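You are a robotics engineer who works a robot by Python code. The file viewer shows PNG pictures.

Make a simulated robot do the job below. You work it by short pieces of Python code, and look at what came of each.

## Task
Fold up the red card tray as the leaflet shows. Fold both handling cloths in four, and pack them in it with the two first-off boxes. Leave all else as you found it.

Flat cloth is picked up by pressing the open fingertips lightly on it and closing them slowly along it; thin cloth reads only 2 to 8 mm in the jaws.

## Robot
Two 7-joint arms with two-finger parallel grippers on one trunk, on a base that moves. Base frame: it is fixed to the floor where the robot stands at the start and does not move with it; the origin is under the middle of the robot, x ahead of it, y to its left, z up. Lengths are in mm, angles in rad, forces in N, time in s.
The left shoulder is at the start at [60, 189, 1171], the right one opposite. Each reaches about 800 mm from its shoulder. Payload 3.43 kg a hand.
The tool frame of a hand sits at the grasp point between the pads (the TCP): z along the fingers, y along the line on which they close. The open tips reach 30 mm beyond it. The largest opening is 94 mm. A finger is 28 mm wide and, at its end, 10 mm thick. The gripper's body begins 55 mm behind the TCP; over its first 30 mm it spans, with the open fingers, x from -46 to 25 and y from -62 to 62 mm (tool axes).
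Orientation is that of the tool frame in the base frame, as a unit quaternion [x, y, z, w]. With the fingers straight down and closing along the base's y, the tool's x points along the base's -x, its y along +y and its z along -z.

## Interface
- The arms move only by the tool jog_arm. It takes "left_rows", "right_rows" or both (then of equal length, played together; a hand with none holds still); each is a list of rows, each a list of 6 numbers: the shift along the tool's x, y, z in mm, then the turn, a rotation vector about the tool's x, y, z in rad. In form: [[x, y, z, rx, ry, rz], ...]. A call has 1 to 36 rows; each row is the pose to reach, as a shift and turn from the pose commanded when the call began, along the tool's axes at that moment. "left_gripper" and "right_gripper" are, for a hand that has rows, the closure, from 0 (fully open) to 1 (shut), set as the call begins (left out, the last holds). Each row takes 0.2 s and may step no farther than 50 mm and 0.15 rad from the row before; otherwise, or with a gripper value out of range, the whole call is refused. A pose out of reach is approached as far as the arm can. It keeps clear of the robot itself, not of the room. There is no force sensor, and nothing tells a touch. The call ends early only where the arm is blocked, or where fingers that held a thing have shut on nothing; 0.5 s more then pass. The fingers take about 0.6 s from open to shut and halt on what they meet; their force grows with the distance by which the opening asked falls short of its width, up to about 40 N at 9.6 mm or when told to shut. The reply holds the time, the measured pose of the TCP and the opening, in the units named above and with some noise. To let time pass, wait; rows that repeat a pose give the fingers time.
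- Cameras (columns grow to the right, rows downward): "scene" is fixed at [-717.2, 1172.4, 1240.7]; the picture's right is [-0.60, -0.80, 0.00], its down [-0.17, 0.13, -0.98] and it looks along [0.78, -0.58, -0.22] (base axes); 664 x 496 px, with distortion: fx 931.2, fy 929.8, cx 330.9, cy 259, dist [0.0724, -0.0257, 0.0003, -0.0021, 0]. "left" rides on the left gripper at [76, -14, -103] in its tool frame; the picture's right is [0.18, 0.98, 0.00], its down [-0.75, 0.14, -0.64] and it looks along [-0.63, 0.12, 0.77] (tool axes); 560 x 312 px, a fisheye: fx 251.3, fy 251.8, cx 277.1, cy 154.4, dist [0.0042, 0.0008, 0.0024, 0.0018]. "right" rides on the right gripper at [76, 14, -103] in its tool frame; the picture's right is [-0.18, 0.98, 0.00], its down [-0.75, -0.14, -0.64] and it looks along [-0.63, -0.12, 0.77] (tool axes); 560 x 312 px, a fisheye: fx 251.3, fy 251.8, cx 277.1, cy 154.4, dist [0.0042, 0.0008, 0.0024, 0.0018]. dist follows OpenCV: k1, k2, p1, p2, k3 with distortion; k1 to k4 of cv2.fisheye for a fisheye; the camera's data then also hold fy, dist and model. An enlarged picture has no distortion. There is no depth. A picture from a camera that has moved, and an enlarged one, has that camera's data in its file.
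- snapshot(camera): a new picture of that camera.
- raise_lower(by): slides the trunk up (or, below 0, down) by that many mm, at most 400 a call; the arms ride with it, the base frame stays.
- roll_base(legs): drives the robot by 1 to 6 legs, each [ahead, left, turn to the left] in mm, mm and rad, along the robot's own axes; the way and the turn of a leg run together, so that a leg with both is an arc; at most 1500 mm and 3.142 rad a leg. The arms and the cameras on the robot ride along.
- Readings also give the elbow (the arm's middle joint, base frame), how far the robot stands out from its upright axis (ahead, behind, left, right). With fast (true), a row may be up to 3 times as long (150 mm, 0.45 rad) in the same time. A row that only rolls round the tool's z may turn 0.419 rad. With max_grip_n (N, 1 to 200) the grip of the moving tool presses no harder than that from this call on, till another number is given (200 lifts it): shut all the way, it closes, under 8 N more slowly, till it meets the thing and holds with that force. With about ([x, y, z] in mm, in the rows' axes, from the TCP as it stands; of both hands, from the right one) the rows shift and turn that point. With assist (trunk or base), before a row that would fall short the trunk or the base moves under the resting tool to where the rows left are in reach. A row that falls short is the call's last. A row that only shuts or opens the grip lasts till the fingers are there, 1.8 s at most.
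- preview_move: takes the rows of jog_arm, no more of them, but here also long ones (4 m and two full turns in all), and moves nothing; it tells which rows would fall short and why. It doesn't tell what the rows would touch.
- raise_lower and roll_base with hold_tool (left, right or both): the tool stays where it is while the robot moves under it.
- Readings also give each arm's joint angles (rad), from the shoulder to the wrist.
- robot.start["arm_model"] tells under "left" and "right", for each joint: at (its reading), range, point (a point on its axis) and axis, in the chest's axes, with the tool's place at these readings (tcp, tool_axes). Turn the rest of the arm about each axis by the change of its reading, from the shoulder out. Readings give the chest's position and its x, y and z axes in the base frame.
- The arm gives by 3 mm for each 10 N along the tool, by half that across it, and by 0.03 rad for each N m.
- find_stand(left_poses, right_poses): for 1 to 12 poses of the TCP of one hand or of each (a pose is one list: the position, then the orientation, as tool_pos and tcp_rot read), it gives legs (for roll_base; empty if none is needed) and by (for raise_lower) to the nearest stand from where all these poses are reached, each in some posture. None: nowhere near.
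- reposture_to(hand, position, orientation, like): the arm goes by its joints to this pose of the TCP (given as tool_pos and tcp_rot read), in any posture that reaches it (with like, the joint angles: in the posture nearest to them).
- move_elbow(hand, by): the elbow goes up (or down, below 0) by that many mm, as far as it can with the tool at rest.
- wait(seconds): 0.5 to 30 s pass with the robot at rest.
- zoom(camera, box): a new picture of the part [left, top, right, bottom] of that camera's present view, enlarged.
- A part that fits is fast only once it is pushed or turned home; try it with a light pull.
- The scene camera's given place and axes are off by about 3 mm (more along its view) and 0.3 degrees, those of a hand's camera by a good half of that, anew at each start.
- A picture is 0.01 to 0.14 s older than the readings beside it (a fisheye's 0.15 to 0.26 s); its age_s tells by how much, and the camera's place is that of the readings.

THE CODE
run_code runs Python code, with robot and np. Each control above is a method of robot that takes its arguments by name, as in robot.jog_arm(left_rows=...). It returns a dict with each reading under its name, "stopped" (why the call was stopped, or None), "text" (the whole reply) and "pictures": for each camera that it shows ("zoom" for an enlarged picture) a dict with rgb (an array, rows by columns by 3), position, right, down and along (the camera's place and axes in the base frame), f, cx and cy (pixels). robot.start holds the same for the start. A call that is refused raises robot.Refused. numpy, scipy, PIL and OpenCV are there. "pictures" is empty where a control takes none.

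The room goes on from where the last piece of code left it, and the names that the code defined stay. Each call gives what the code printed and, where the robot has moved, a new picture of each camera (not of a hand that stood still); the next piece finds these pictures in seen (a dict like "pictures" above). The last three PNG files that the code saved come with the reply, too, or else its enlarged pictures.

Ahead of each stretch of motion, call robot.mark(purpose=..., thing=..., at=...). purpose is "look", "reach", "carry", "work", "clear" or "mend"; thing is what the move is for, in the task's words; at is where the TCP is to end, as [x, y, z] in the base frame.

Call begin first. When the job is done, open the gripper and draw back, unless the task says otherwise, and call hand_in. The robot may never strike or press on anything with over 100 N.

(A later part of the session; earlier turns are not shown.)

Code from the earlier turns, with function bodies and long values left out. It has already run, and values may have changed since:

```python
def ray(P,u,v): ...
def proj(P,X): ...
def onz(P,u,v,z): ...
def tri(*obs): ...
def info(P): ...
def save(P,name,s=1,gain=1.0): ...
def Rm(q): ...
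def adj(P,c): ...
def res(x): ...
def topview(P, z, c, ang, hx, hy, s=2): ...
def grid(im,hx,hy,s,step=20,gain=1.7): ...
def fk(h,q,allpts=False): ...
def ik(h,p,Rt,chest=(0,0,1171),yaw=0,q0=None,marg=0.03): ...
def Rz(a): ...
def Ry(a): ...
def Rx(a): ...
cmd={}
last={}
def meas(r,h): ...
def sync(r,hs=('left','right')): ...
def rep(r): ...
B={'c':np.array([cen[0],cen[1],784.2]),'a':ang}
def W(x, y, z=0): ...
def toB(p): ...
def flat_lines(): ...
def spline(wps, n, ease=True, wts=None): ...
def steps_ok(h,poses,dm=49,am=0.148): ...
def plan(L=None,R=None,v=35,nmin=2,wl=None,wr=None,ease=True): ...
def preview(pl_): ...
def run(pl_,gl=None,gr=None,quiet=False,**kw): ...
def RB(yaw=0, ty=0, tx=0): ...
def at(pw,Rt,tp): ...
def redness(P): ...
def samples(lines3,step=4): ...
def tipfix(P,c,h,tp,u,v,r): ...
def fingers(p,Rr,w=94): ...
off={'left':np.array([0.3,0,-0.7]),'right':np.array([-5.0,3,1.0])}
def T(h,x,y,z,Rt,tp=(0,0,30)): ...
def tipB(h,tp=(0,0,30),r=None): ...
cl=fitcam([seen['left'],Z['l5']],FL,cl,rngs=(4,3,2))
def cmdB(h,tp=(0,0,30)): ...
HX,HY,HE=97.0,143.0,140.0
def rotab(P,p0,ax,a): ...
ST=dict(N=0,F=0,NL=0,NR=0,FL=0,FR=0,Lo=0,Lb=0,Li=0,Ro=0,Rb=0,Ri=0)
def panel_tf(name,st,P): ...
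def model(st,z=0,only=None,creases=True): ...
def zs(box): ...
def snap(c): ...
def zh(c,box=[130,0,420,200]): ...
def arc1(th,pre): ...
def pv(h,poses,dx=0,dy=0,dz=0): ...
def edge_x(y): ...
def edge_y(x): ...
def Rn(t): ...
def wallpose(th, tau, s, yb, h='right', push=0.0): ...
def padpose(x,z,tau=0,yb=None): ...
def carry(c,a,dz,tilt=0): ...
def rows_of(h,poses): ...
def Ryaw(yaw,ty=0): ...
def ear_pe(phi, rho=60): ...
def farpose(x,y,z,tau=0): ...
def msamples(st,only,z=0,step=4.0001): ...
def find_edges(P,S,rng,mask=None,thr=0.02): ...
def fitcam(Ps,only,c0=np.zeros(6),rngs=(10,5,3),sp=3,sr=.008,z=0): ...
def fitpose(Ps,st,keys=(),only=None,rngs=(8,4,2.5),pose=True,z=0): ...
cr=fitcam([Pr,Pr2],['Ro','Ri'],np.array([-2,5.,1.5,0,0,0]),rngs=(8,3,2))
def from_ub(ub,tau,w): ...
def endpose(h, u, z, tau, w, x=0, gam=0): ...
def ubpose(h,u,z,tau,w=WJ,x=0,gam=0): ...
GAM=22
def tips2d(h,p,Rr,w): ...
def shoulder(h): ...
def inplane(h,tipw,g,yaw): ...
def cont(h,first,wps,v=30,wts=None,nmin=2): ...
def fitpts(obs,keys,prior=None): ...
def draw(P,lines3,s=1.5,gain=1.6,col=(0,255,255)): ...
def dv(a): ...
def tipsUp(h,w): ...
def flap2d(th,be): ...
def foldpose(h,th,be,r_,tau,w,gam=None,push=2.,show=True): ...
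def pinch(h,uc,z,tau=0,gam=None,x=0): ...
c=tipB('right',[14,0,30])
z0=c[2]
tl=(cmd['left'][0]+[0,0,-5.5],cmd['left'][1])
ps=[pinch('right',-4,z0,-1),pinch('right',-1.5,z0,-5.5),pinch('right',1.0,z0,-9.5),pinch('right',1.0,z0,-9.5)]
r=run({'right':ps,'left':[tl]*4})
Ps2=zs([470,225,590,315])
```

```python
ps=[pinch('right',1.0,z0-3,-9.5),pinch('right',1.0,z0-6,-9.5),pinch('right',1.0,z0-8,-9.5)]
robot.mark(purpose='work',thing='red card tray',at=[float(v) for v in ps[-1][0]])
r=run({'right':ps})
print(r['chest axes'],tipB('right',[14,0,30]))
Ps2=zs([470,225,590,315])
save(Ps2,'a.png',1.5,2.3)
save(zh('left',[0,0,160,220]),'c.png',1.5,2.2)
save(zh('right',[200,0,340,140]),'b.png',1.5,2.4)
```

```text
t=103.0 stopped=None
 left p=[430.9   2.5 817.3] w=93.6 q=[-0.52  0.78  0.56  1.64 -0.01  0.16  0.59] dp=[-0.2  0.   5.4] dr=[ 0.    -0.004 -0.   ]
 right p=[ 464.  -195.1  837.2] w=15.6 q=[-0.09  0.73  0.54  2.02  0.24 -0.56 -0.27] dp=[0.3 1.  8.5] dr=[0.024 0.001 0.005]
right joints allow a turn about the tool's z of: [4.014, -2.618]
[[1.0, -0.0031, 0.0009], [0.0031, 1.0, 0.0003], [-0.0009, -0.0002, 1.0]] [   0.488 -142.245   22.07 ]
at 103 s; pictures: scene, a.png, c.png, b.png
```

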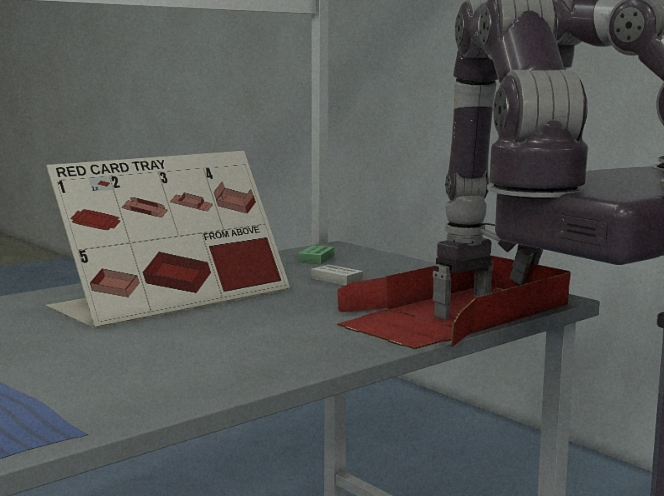

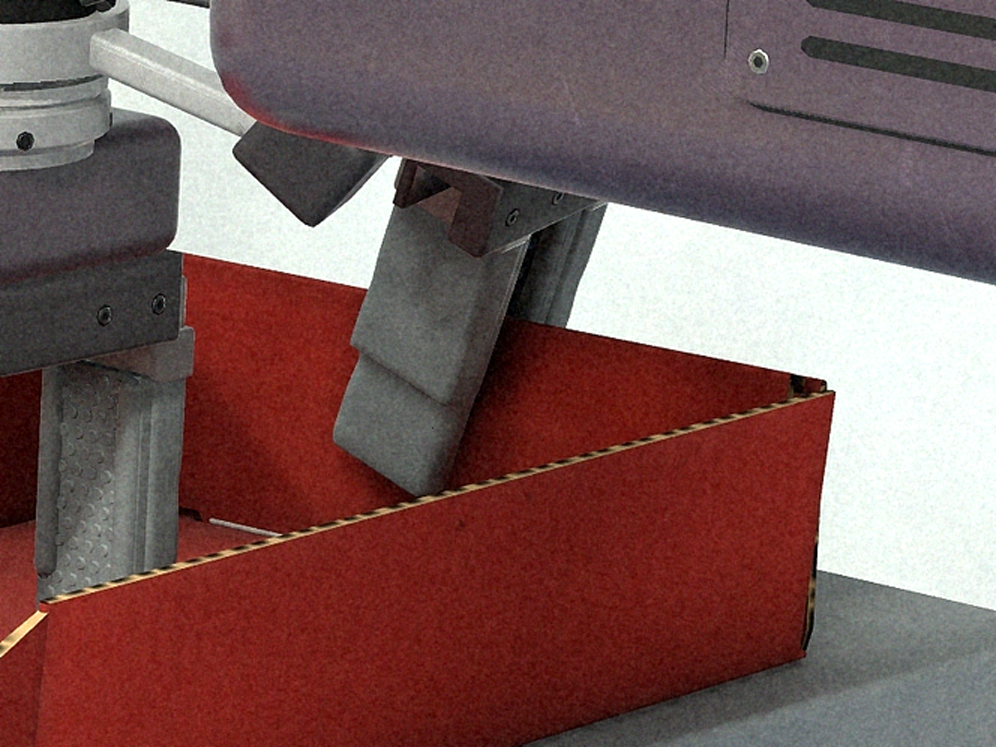

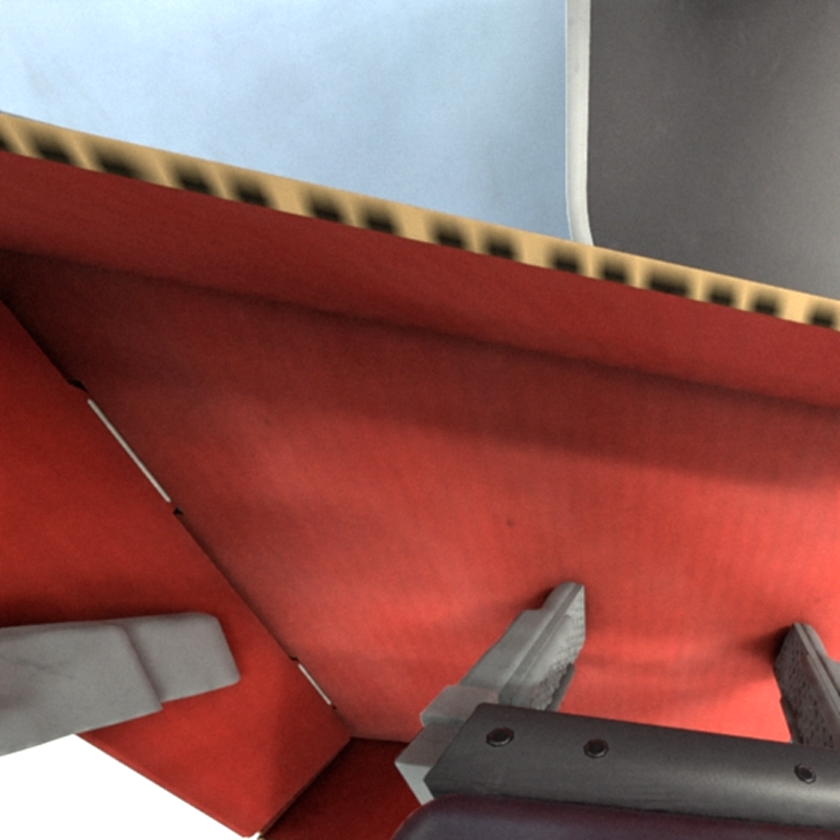

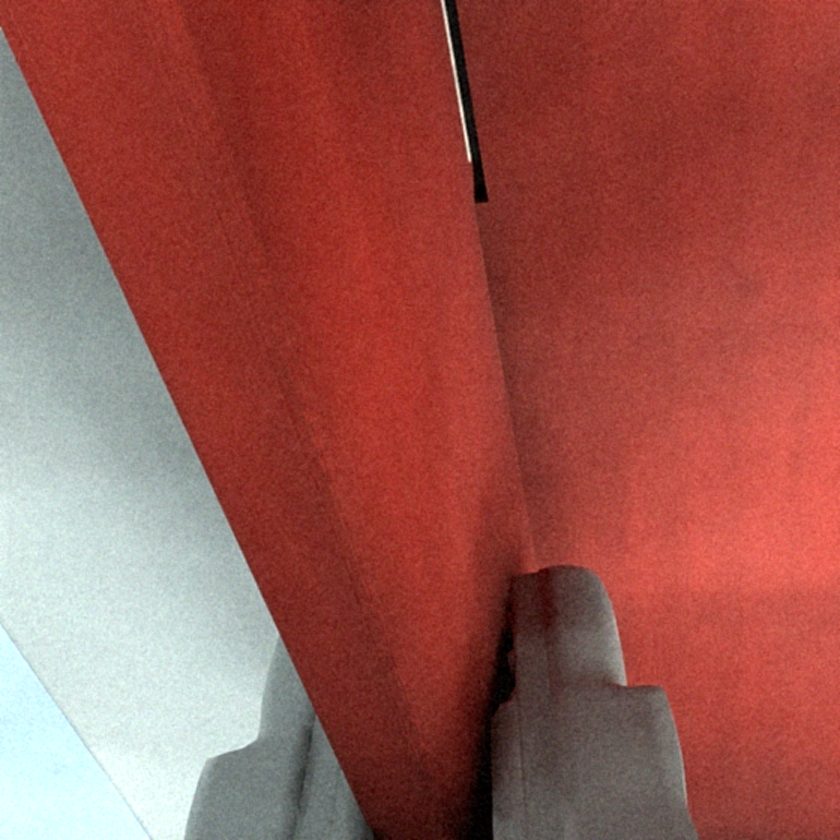

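```python
ps=[pinch('right',2.5,z0-8,-9.5),pinch('right',3.0,z0-8.5,-9.5),pinch('right',3.0,z0-9.5,-9.5)]
r=run({'right':ps},gr=1.0,max_grip_n=14)
print(r['chest axes'],tipB('right',[14,0,30]))
Ps2=zs([470,225,590,315])
save(zs([480,255,540,300]),'a.png',1.5,2.6)
save(zh('left',[0,0,160,220]),'c.png',1.5,2.2)
save(zh('right',[200,0,340,140]),'b.png',1.5,2.4)
```

```text
t=103.9 stopped=None
 left p=[430.9   2.6 817.3] w=93.6 q=[-0.52  0.77  0.56  1.64 -0.01  0.17  0.59] dp=[-0.2  0.1  5.4] dr=[ 0.    -0.004 -0.   ]
 right p=[ 463.9 -195.2  834.6] w=17.2 q=[-0.1   0.74  0.55  2.02  0.27 -0.58 -0.29] dp=[0.1 2.9 7.4] dr=[ 0.008 -0.008  0.004]
right joints allow a turn about the tool's z of: [3.316, -2.618]
[[1.0, -0.0028, 0.0008], [0.0028, 1.0, -0.0003], [-0.0008, 0.0003, 1.0]] [   0.623 -142.872   19.54 ]
at 104 s; pictures: scene, a.png, c.png, b.png
```

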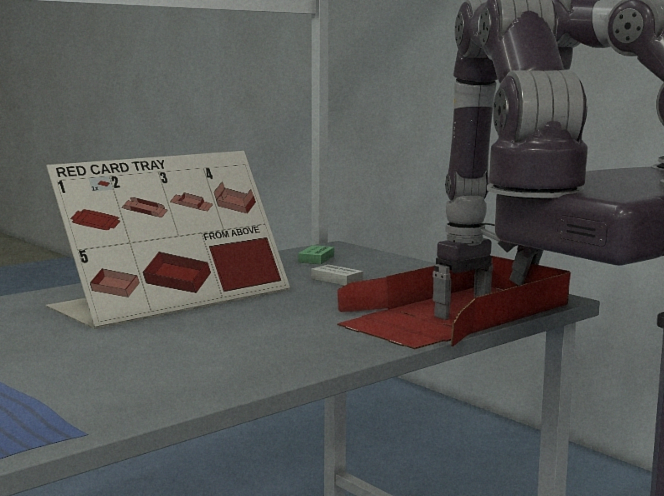

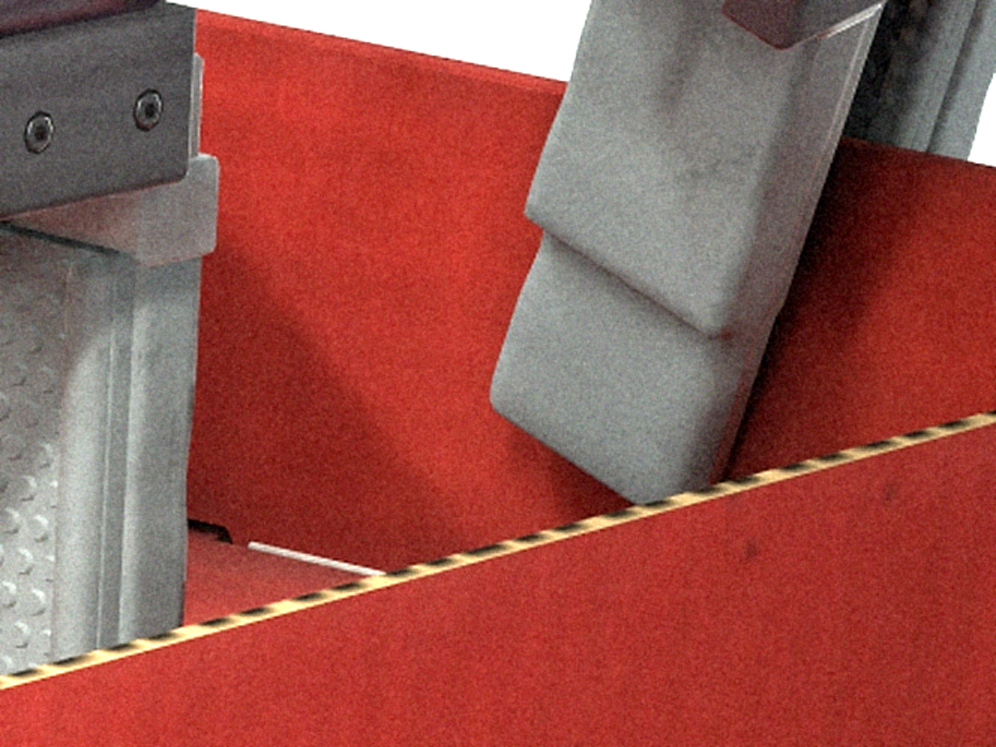

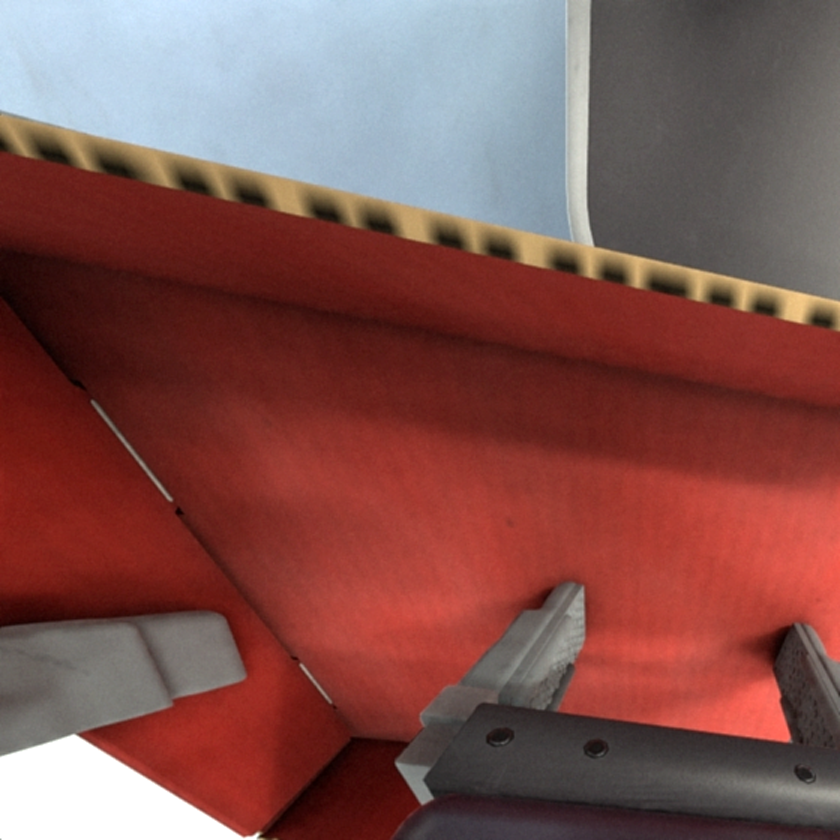

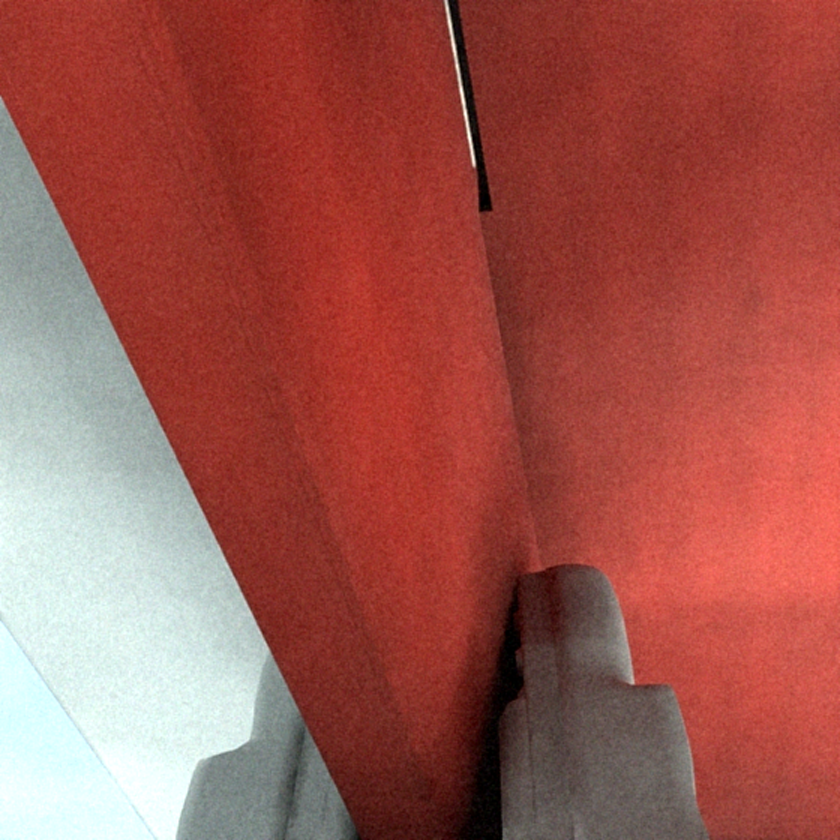

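```python
P1=zs([555,262,580,281]);P2=zs([488,278,513,297])
L=[]
ST.update(Ro=90.5,Rb=90,Ri=89.5,N=88)
L=model(ST,z=-3,only=['Ro','Rb','Ri','N'])
save(np.hstack([np.clip(P1['rgb']*2.6,0,255),draw(P1,L,1,2.6)]),'a.png')
save(np.hstack([np.clip(P2['rgb']*2.6,0,255),draw(P2,model(ST,z=-3,only=['Ri'])+model(ST,only=['base']),1,2.6)]),'b.png')
save(zh('right',[150,0,400,60]),'c.png',1.6,2.4)
```

```text
at 104 s; pictures: a.png, b.png, c.png
```

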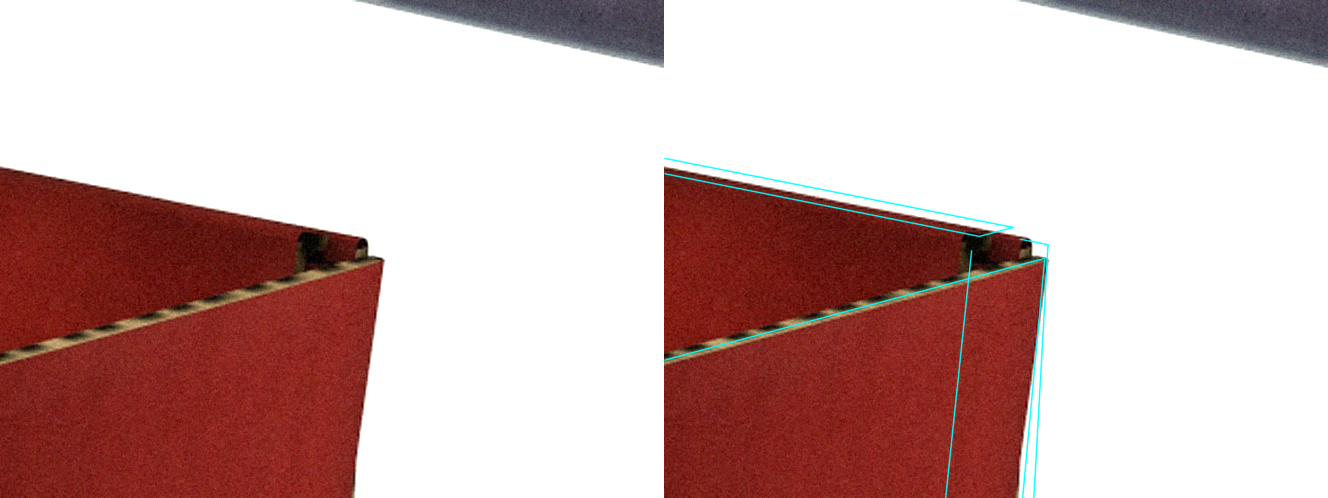

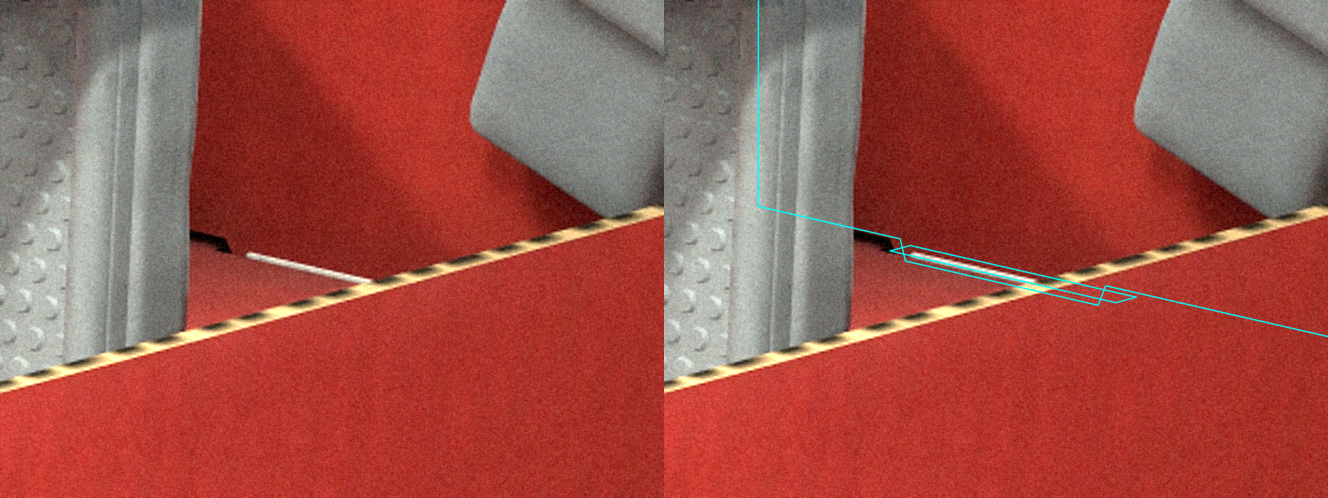

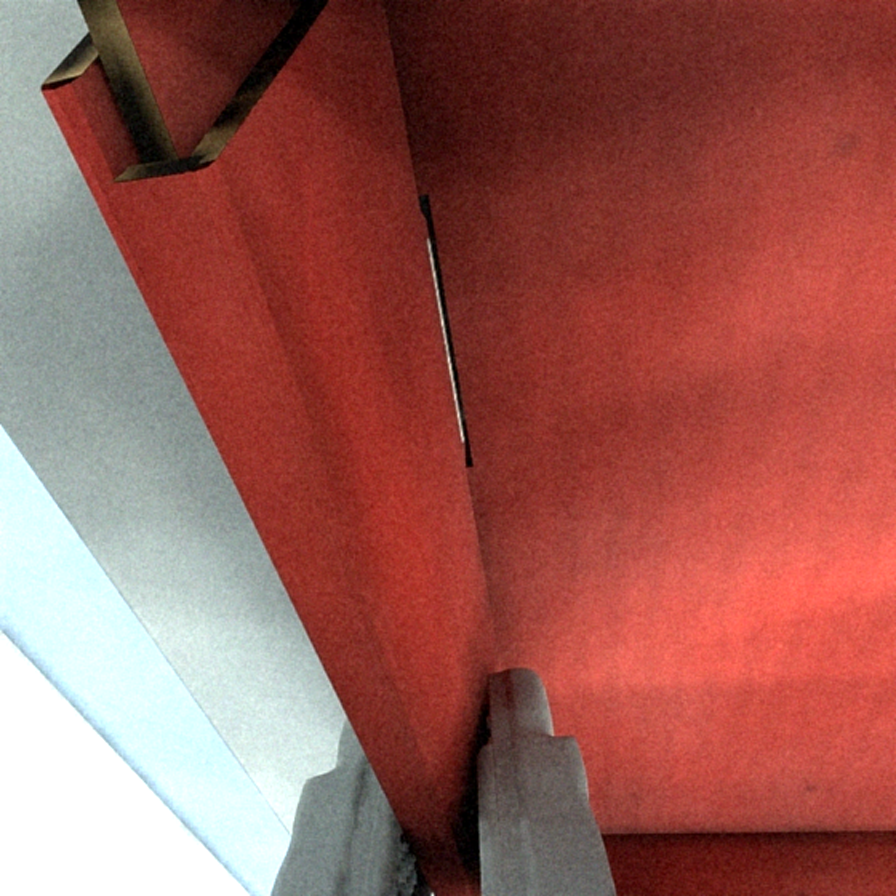

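```python
ps=[pinch('right',1.0,17,-9),pinch('right',-1.5,22,-6),pinch('right',-3.5,40,-2),pinch('right',-4,62,0),pinch('right',-4,72,0)]
robot.mark(purpose='reach',thing='red card tray',at=[float(v) for v in ps[-1][0]])
r=run({'right':ps},gr=1-34/94)
P1=zs([555,262,580,281]);P2=zs([488,278,513,297])
save(np.hstack([P1['rgb'],P2['rgb']]),'a.png',1,2.6)
save(zh('left',[0,0,160,220]),'c.png',1.2,2.2)
save(zh('right',[150,0,400,200]),'b.png',1.5,2.4)
```

```text
t=105.9 stopped=None
 left p=[431.    2.5 817.3] w=93.6 q=[-0.52  0.77  0.56  1.64 -0.01  0.16  0.58] dp=[-0.1  0.   5.4] dr=[ 0.    -0.002 -0.   ]
 right p=[ 463.6 -195.4  886.9] w=34.0 q=[ 0.    0.55  0.51  2.13 -0.07 -0.44 -0.04] dp=[-0.1  1.2 -0.6] dr=[-0.011 -0.003  0.003]
right joints allow a turn about the tool's z of: [2.967, -2.967]
at 106 s; pictures: scene, right, a.png, c.png, b.png
```

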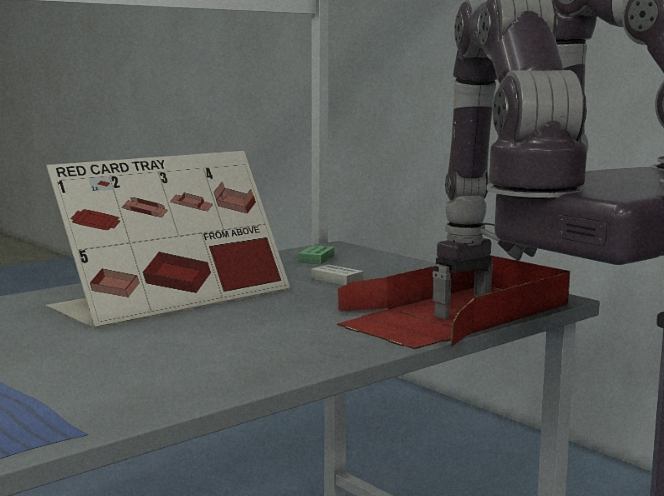

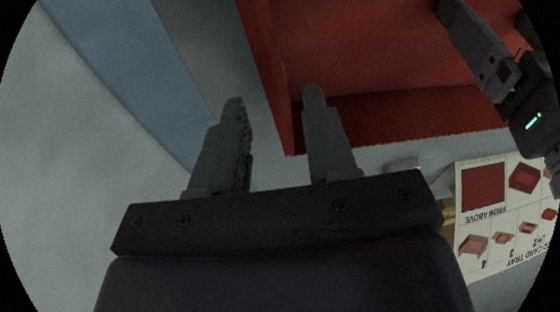

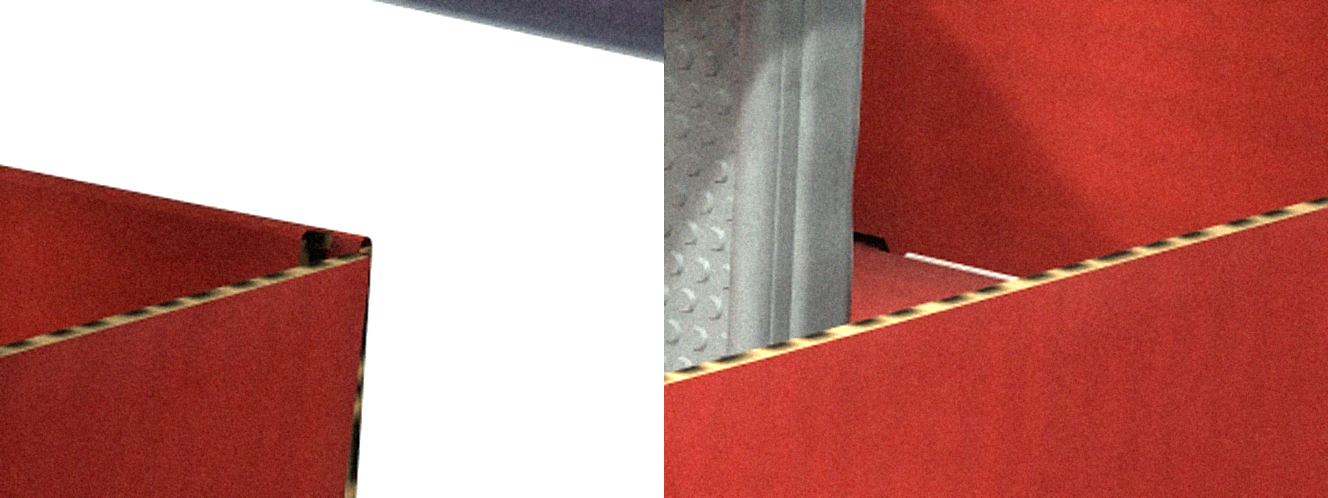

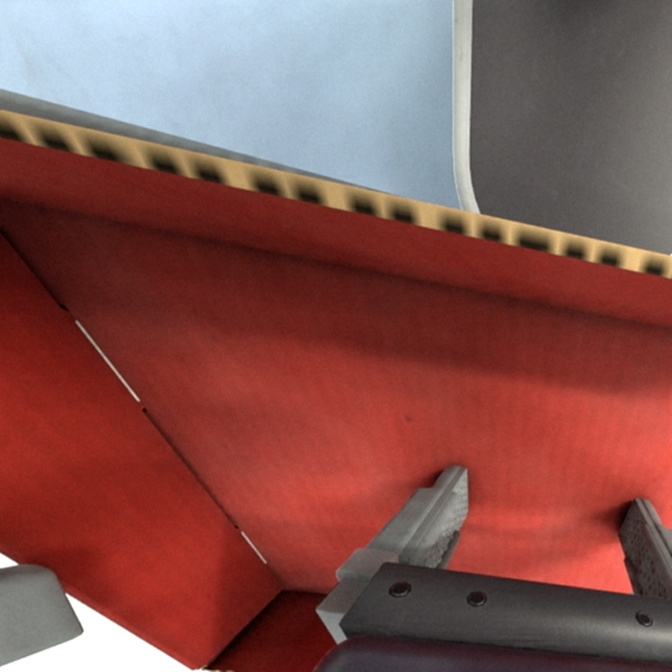

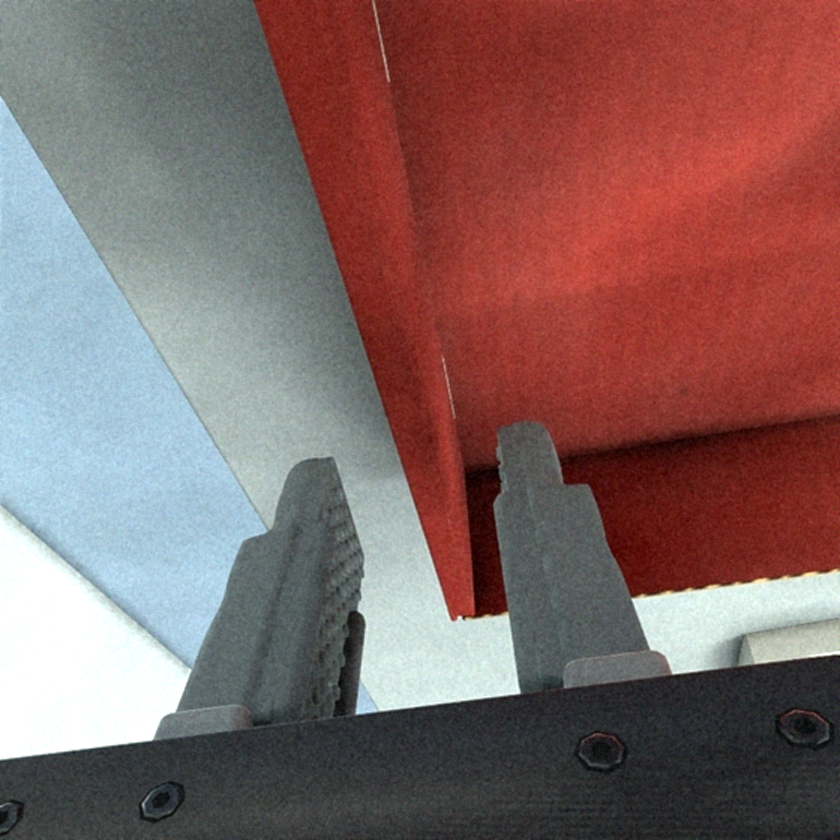

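```python
WJ=34
def toppress(h,z,w=None,x=0):
    w=WJ if w is None else w
    return endpose(h,-1.8+w,z,0,w,x=x,gam=GAM)
ps=[toppress('right',z) for z in(71,66,61,57,56)]
robot.mark(purpose='work',thing='red card tray',at=[float(v) for v in ps[-1][0]])
r=run({'right':ps})
print(r['chest axes'],tipsUp('right',WJ))
P1=zs([555,262,580,281]);P2=zs([488,278,513,297])
save(np.hstack([P1['rgb'],P2['rgb']]),'a.png',1,2.6)
save(zh('left',[0,0,160,220]),'c.png',1.2,2.2)
save(zh('right',[150,0,400,200]),'b.png',1.5,2.4)
```

```text
t=107.1 stopped=None
 left p=[430.9   2.5 817.3] w=93.6 q=[-0.52  0.78  0.56  1.64 -0.01  0.16  0.59] dp=[-0.2  0.   5.4] dr=[ 0.    -0.004 -0.   ]
 right p=[ 464.7 -214.3  878.5] w=34.0 q=[ 0.09  0.58  0.52  2.1  -0.16 -0.45 -0.03] dp=[-0.8  1.4  7. ] dr=[-0.002 -0.009  0.003]
right joints allow a turn about the tool's z of: [2.967, -2.967]
[[1.0, -0.003, 0.0009], [0.003, 1.0, 0.0], [-0.0009, 0.0, 1.0]] [(np.float64(-3.2), np.float64(63.0)), (np.float64(30.8), np.float64(63.1))]
at 107 s; pictures: scene, right, a.png, c.png, b.png
```

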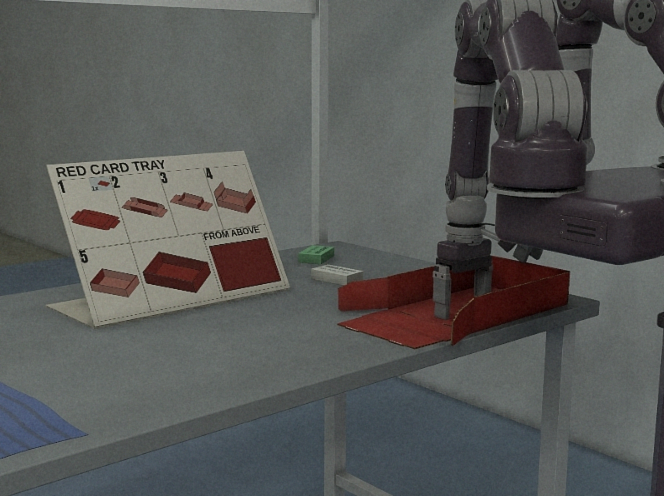

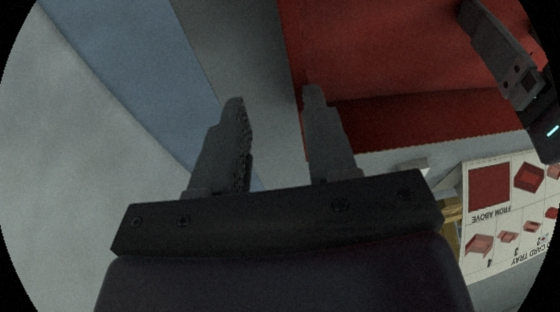

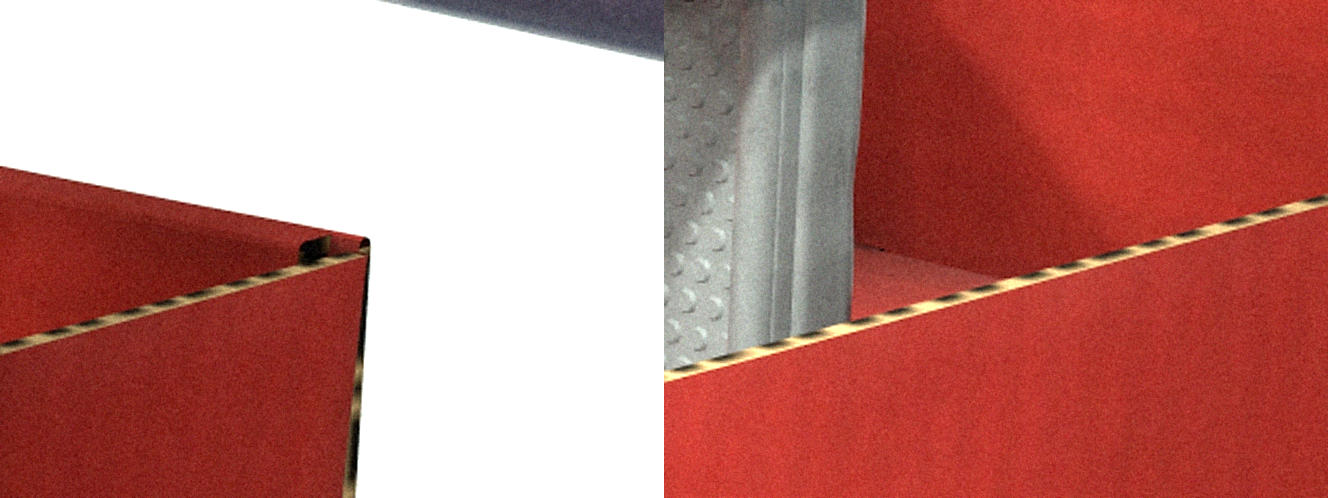

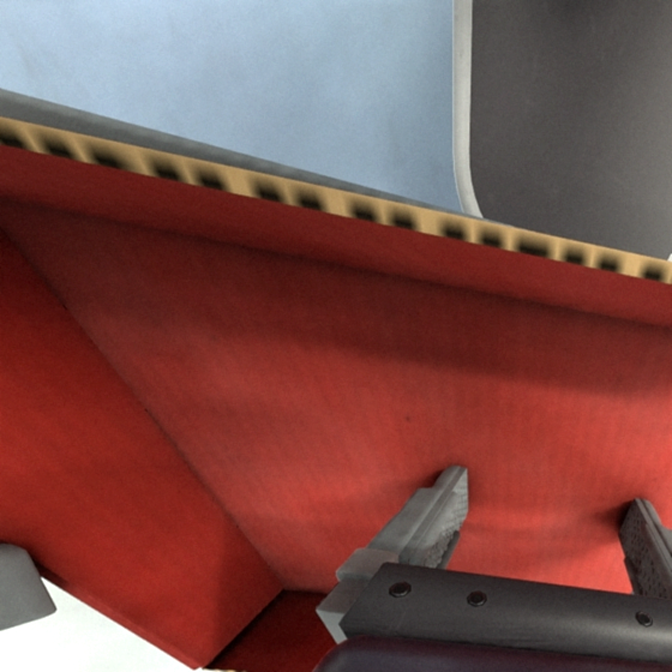

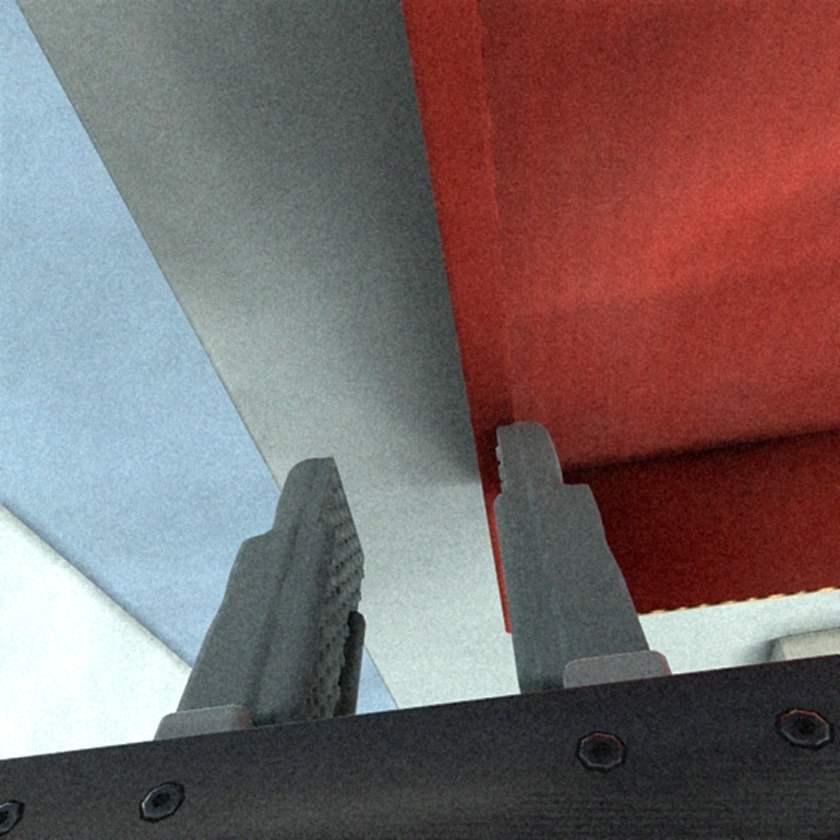

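```python
piv=W(0,-137,0);da=0.21
pl0,Rl0=cmd['left'];pr0,Rr0=cmd['right']
psL=[];psR=[]
for f in(0,.12,.35,.65,.88,1.):
    Q=Rz(da*f);psL.append((piv+Q@(pl0-piv),Q@Rl0));psR.append((piv+Q@(pr0-piv)+[0,0,4],Q@Rr0))
pl_={'left':psL,'right':psR};preview(pl_)
robot.mark(purpose='carry',thing='red card tray',at=[float(v) for v in psL[-1][0]])
r=run(pl_)
B['c']=piv+Rz(da)@(B['c']-piv);B['a']+=da
ST.update(Ro=90,Rb=90,Ri=90,N=90,F=89,NR=90,FR=90)
Pl=adj(snap('left'),cl);Pl2=adj(zh('left'),cl)
fitpose([Pl,Pl2],ST,rngs=(14,8,4,2),only=['base','Lo','Li']);print(B,tipB('left'))
for xb,yb in[(-92,273),(-60,255),(-45,255),(0,273),(0,143),(-97,143)]:
    p=W(xb,yb);print(xb,yb,p.round(),'overhang',round(edge_x(p[1])-p[0],1))
save(draw(Pl,model(ST),2),'a.png');save(draw(zs([340,230,620,380]),model(ST)),'b.png')
```

```text
preview: every row is in reach
t=108.7 stopped=None
 left p=[392.2  -7.5 816.8] w=94.0 q=[-0.61  0.71  0.63  1.71 -0.07  0.09  0.95] dp=[1.3 0.2 4.9] dr=[ 0.003 -0.006  0.001]
 right p=[ 468.3 -213.   878.9] w=34.0 q=[ 0.13  0.6   0.48  2.09 -0.4  -0.4  -0.04] dp=[-1.7  0.9  3.4] dr=[-0.006  0.007  0.003]
left joints allow a turn about the tool's z of: [6.283, -2.094] right joints allow a turn about the tool's z of: [3.142, -4.538]
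moved [ 4.58  2.05 -0.44] {} n 146 med 0.47
{'c': array([422.633, -60.762, 784.2  ]), 'a': np.float64(0.2970799892873755)} [-13.07   59.936  -0.3  ]
-92 273 [255. 173. 784.] overhang 65.0
-60 255 [291. 166. 784.] overhang 29.6
-45 255 [305. 170. 784.] overhang 15.0
0 273 [343. 200. 784.] overhang -24.6
0 143 [381.  76. 784.] overhang -55.0
-97 143 [288.  48. 784.] overhang 39.4
at 109 s; pictures: scene, right, left, a.png, b.png
```

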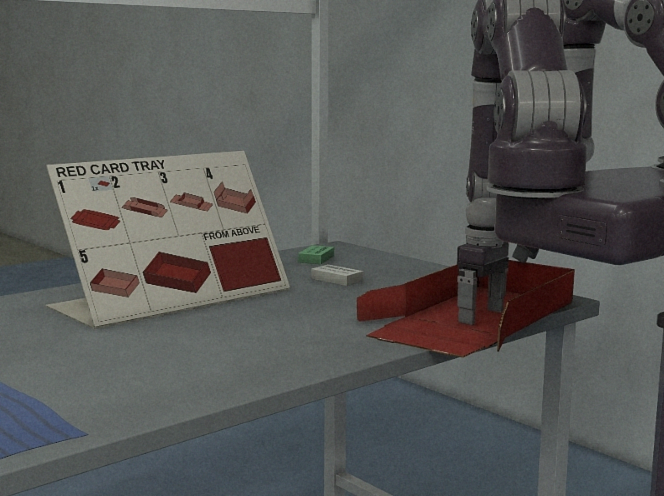

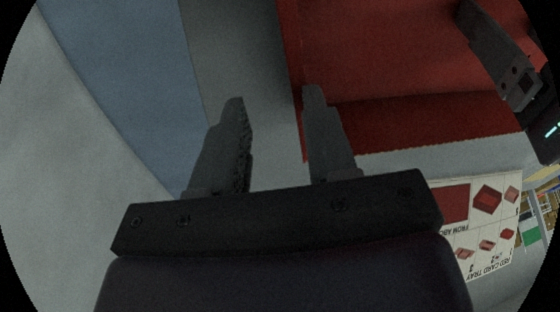

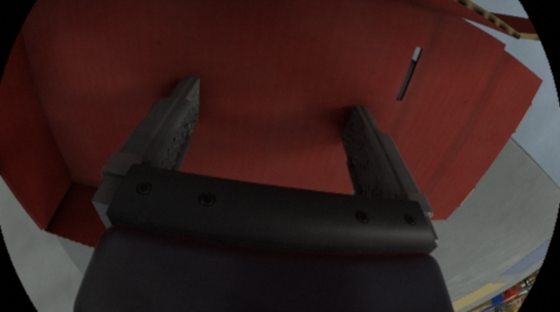

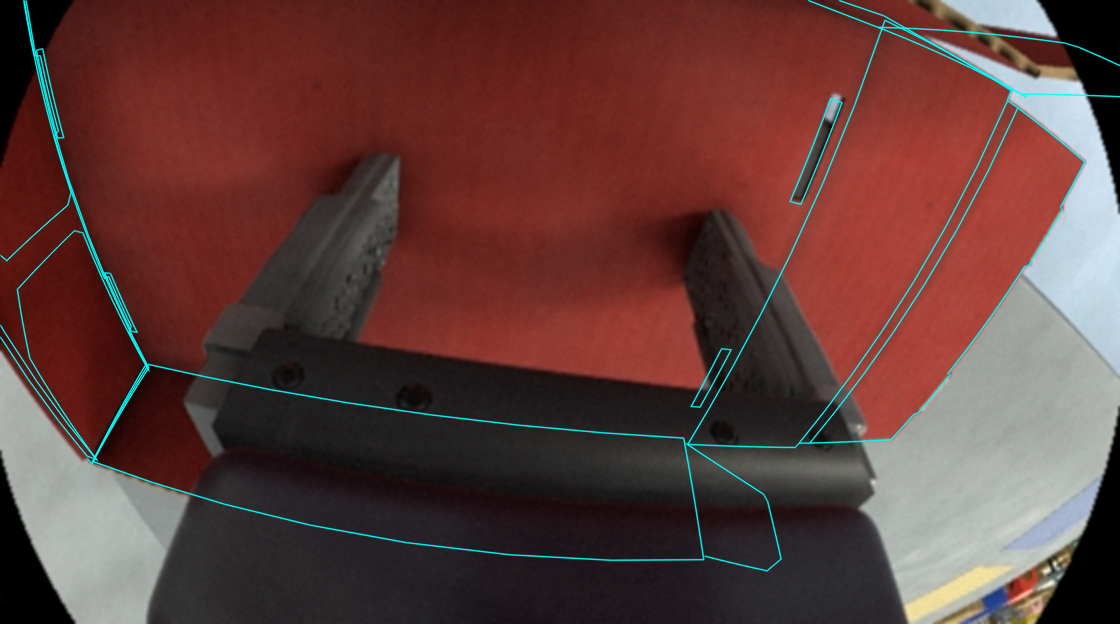

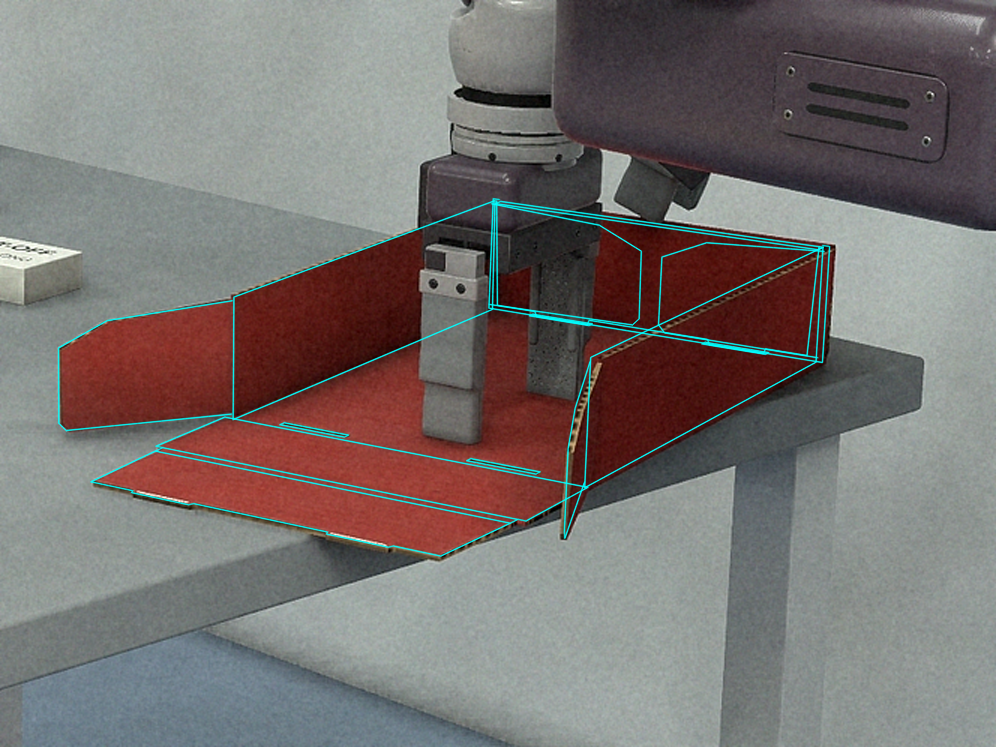

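```python
import inspect
print(B,ST,off,cmd)
P=snap('scene'); save(P,'s0.png',1.5)
```

```text
{'c': array([422.633, -60.762, 784.2  ]), 'a': np.float64(0.2970799892873755)} {'N': 90, 'F': 89, 'NL': -20, 'NR': 90, 'FL': -36, 'FR': 90, 'Lo': 0, 'Lb': 0, 'Li': 0, 'Ro': 90, 'Rb': 90, 'Ri': 90} {'left': array([ 0.3,  0. , -2.9]), 'right': array([-2.5  ,  1.482,  1.8  ])} {'left': (array([390.857,  -7.654, 811.9  ]), array([[-0.966, -0.257, -0.002],
       [-0.257,  0.966,  0.001],
       [ 0.002,  0.002, -1.   ]])), 'right': (array([ 470.003, -213.869,  875.46 ]), array([[-0.884, -0.3  ,  0.357],
       [-0.278,  0.954,  0.112],
       [-0.375,  0.   , -0.927]]))}
at 109 s; pictures: s0.png
```

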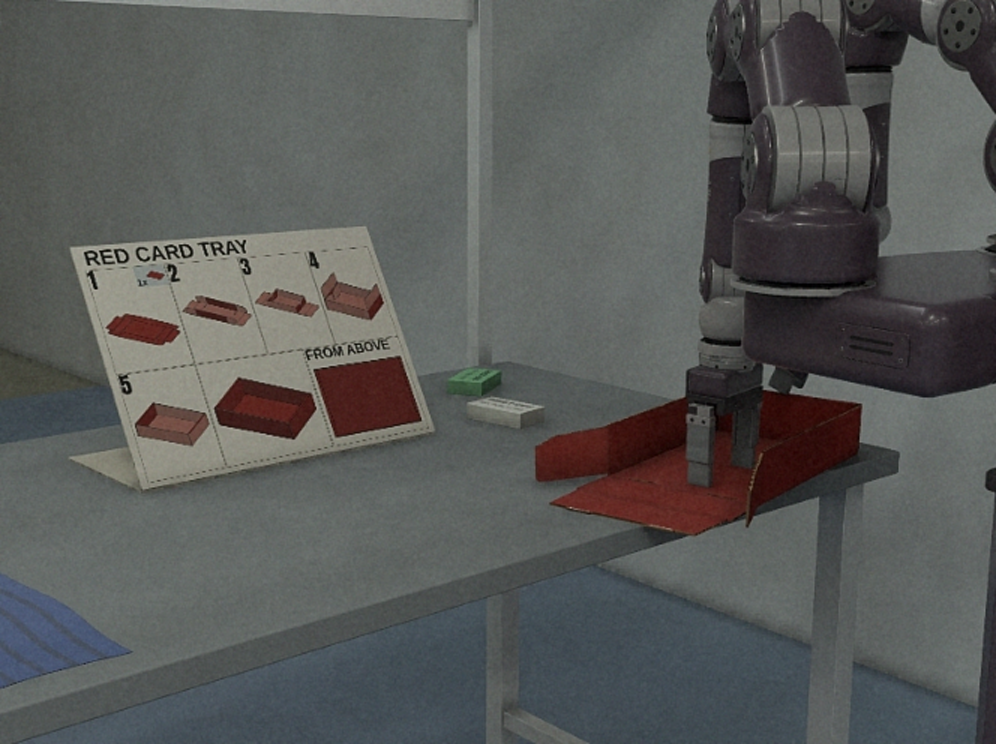

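```python
import linecache
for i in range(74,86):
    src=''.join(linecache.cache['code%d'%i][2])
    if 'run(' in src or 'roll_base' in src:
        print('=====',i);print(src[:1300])
Pl=adj(snap('left'),cl);Pr=adj(snap('right'),cr);Pc=zs([330,220,640,380])
save(draw(Pl,model(ST),2),'a.png');save(draw(Pr,model(ST),2),'b.png');save(draw(Pc,model(ST)),'c.png')
```

```text
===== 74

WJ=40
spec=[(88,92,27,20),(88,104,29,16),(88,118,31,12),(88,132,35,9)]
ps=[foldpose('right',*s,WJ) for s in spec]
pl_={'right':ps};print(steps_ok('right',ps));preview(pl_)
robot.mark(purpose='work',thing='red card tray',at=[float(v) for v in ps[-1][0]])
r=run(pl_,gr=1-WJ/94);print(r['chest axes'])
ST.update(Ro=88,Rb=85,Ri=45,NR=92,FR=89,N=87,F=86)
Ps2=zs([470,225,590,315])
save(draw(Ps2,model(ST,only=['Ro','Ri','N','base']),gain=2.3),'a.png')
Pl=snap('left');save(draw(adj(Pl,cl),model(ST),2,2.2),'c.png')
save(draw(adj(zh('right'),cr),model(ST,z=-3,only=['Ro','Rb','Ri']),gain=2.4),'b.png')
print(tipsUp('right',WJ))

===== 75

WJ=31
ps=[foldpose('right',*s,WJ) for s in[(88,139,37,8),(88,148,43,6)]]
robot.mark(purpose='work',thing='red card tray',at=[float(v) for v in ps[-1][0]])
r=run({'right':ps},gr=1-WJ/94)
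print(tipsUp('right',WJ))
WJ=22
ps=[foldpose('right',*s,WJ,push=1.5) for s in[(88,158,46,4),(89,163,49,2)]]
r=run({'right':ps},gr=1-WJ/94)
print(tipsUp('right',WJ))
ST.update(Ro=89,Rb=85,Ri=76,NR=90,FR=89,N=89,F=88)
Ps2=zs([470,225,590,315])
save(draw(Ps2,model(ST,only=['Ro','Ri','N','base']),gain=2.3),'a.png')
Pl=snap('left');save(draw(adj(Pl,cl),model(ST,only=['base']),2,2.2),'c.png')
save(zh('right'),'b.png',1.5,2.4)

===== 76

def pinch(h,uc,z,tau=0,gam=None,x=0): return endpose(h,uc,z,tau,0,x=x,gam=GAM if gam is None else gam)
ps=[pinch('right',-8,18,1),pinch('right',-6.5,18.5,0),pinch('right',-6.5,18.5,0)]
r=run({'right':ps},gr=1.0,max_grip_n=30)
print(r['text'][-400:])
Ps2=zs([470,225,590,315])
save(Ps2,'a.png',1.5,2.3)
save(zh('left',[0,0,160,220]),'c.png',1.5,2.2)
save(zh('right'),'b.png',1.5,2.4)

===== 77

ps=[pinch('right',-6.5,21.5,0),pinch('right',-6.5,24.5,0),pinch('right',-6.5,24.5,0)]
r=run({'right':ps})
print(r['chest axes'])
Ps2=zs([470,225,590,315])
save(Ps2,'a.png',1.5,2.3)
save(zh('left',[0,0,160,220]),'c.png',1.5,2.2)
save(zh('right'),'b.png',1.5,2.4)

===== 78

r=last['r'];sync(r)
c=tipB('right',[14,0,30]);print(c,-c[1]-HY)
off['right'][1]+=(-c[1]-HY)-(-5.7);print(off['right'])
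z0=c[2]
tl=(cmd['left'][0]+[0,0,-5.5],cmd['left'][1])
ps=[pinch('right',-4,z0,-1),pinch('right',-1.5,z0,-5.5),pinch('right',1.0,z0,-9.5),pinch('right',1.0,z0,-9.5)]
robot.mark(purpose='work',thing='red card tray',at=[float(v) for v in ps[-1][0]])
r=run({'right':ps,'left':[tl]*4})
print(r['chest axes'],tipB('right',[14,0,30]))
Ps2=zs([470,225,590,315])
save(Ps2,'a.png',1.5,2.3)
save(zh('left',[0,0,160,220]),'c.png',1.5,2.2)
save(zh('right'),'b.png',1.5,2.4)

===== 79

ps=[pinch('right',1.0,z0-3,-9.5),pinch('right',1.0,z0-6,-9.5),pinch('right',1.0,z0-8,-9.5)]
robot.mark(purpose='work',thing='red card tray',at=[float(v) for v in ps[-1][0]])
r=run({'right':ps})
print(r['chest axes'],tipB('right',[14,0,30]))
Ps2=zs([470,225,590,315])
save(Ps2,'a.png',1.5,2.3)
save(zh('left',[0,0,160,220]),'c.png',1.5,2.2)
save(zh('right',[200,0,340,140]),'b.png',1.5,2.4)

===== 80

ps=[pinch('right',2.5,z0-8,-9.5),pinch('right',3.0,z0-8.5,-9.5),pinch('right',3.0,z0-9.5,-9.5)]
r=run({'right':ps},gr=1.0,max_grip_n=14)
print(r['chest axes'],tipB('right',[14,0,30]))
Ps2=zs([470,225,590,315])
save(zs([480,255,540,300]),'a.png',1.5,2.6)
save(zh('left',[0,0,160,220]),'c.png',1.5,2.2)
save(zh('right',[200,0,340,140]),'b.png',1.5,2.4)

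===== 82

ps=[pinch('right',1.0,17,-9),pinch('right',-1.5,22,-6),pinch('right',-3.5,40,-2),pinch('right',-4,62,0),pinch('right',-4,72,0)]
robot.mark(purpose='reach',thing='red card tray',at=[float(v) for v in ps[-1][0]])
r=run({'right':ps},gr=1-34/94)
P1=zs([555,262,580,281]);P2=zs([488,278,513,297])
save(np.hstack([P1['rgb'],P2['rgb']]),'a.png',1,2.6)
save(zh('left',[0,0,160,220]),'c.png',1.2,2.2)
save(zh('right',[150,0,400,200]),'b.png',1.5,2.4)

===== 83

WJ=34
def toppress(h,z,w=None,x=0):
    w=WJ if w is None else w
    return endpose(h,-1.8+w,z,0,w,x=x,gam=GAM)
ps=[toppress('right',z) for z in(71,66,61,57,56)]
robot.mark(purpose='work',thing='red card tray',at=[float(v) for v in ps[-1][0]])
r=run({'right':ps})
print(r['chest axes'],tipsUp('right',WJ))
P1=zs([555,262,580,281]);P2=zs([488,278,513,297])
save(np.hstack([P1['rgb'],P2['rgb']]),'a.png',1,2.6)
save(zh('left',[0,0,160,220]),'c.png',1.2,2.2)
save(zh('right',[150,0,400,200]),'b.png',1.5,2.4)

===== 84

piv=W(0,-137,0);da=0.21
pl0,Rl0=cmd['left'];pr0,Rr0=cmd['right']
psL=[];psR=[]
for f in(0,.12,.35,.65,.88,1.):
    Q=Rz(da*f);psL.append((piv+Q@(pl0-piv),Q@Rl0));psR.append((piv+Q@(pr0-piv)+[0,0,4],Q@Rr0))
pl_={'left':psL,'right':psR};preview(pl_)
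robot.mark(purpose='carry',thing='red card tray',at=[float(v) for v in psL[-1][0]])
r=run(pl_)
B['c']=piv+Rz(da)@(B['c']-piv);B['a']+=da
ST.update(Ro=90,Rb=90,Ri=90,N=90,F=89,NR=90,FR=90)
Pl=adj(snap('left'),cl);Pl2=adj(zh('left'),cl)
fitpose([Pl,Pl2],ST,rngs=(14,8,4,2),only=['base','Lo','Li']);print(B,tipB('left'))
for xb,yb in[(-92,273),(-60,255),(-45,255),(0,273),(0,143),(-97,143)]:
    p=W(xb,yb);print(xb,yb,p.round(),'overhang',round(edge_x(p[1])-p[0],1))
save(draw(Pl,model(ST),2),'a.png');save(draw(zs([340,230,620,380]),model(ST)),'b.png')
at 109 s; pictures: a.png, b.png, c.png
```

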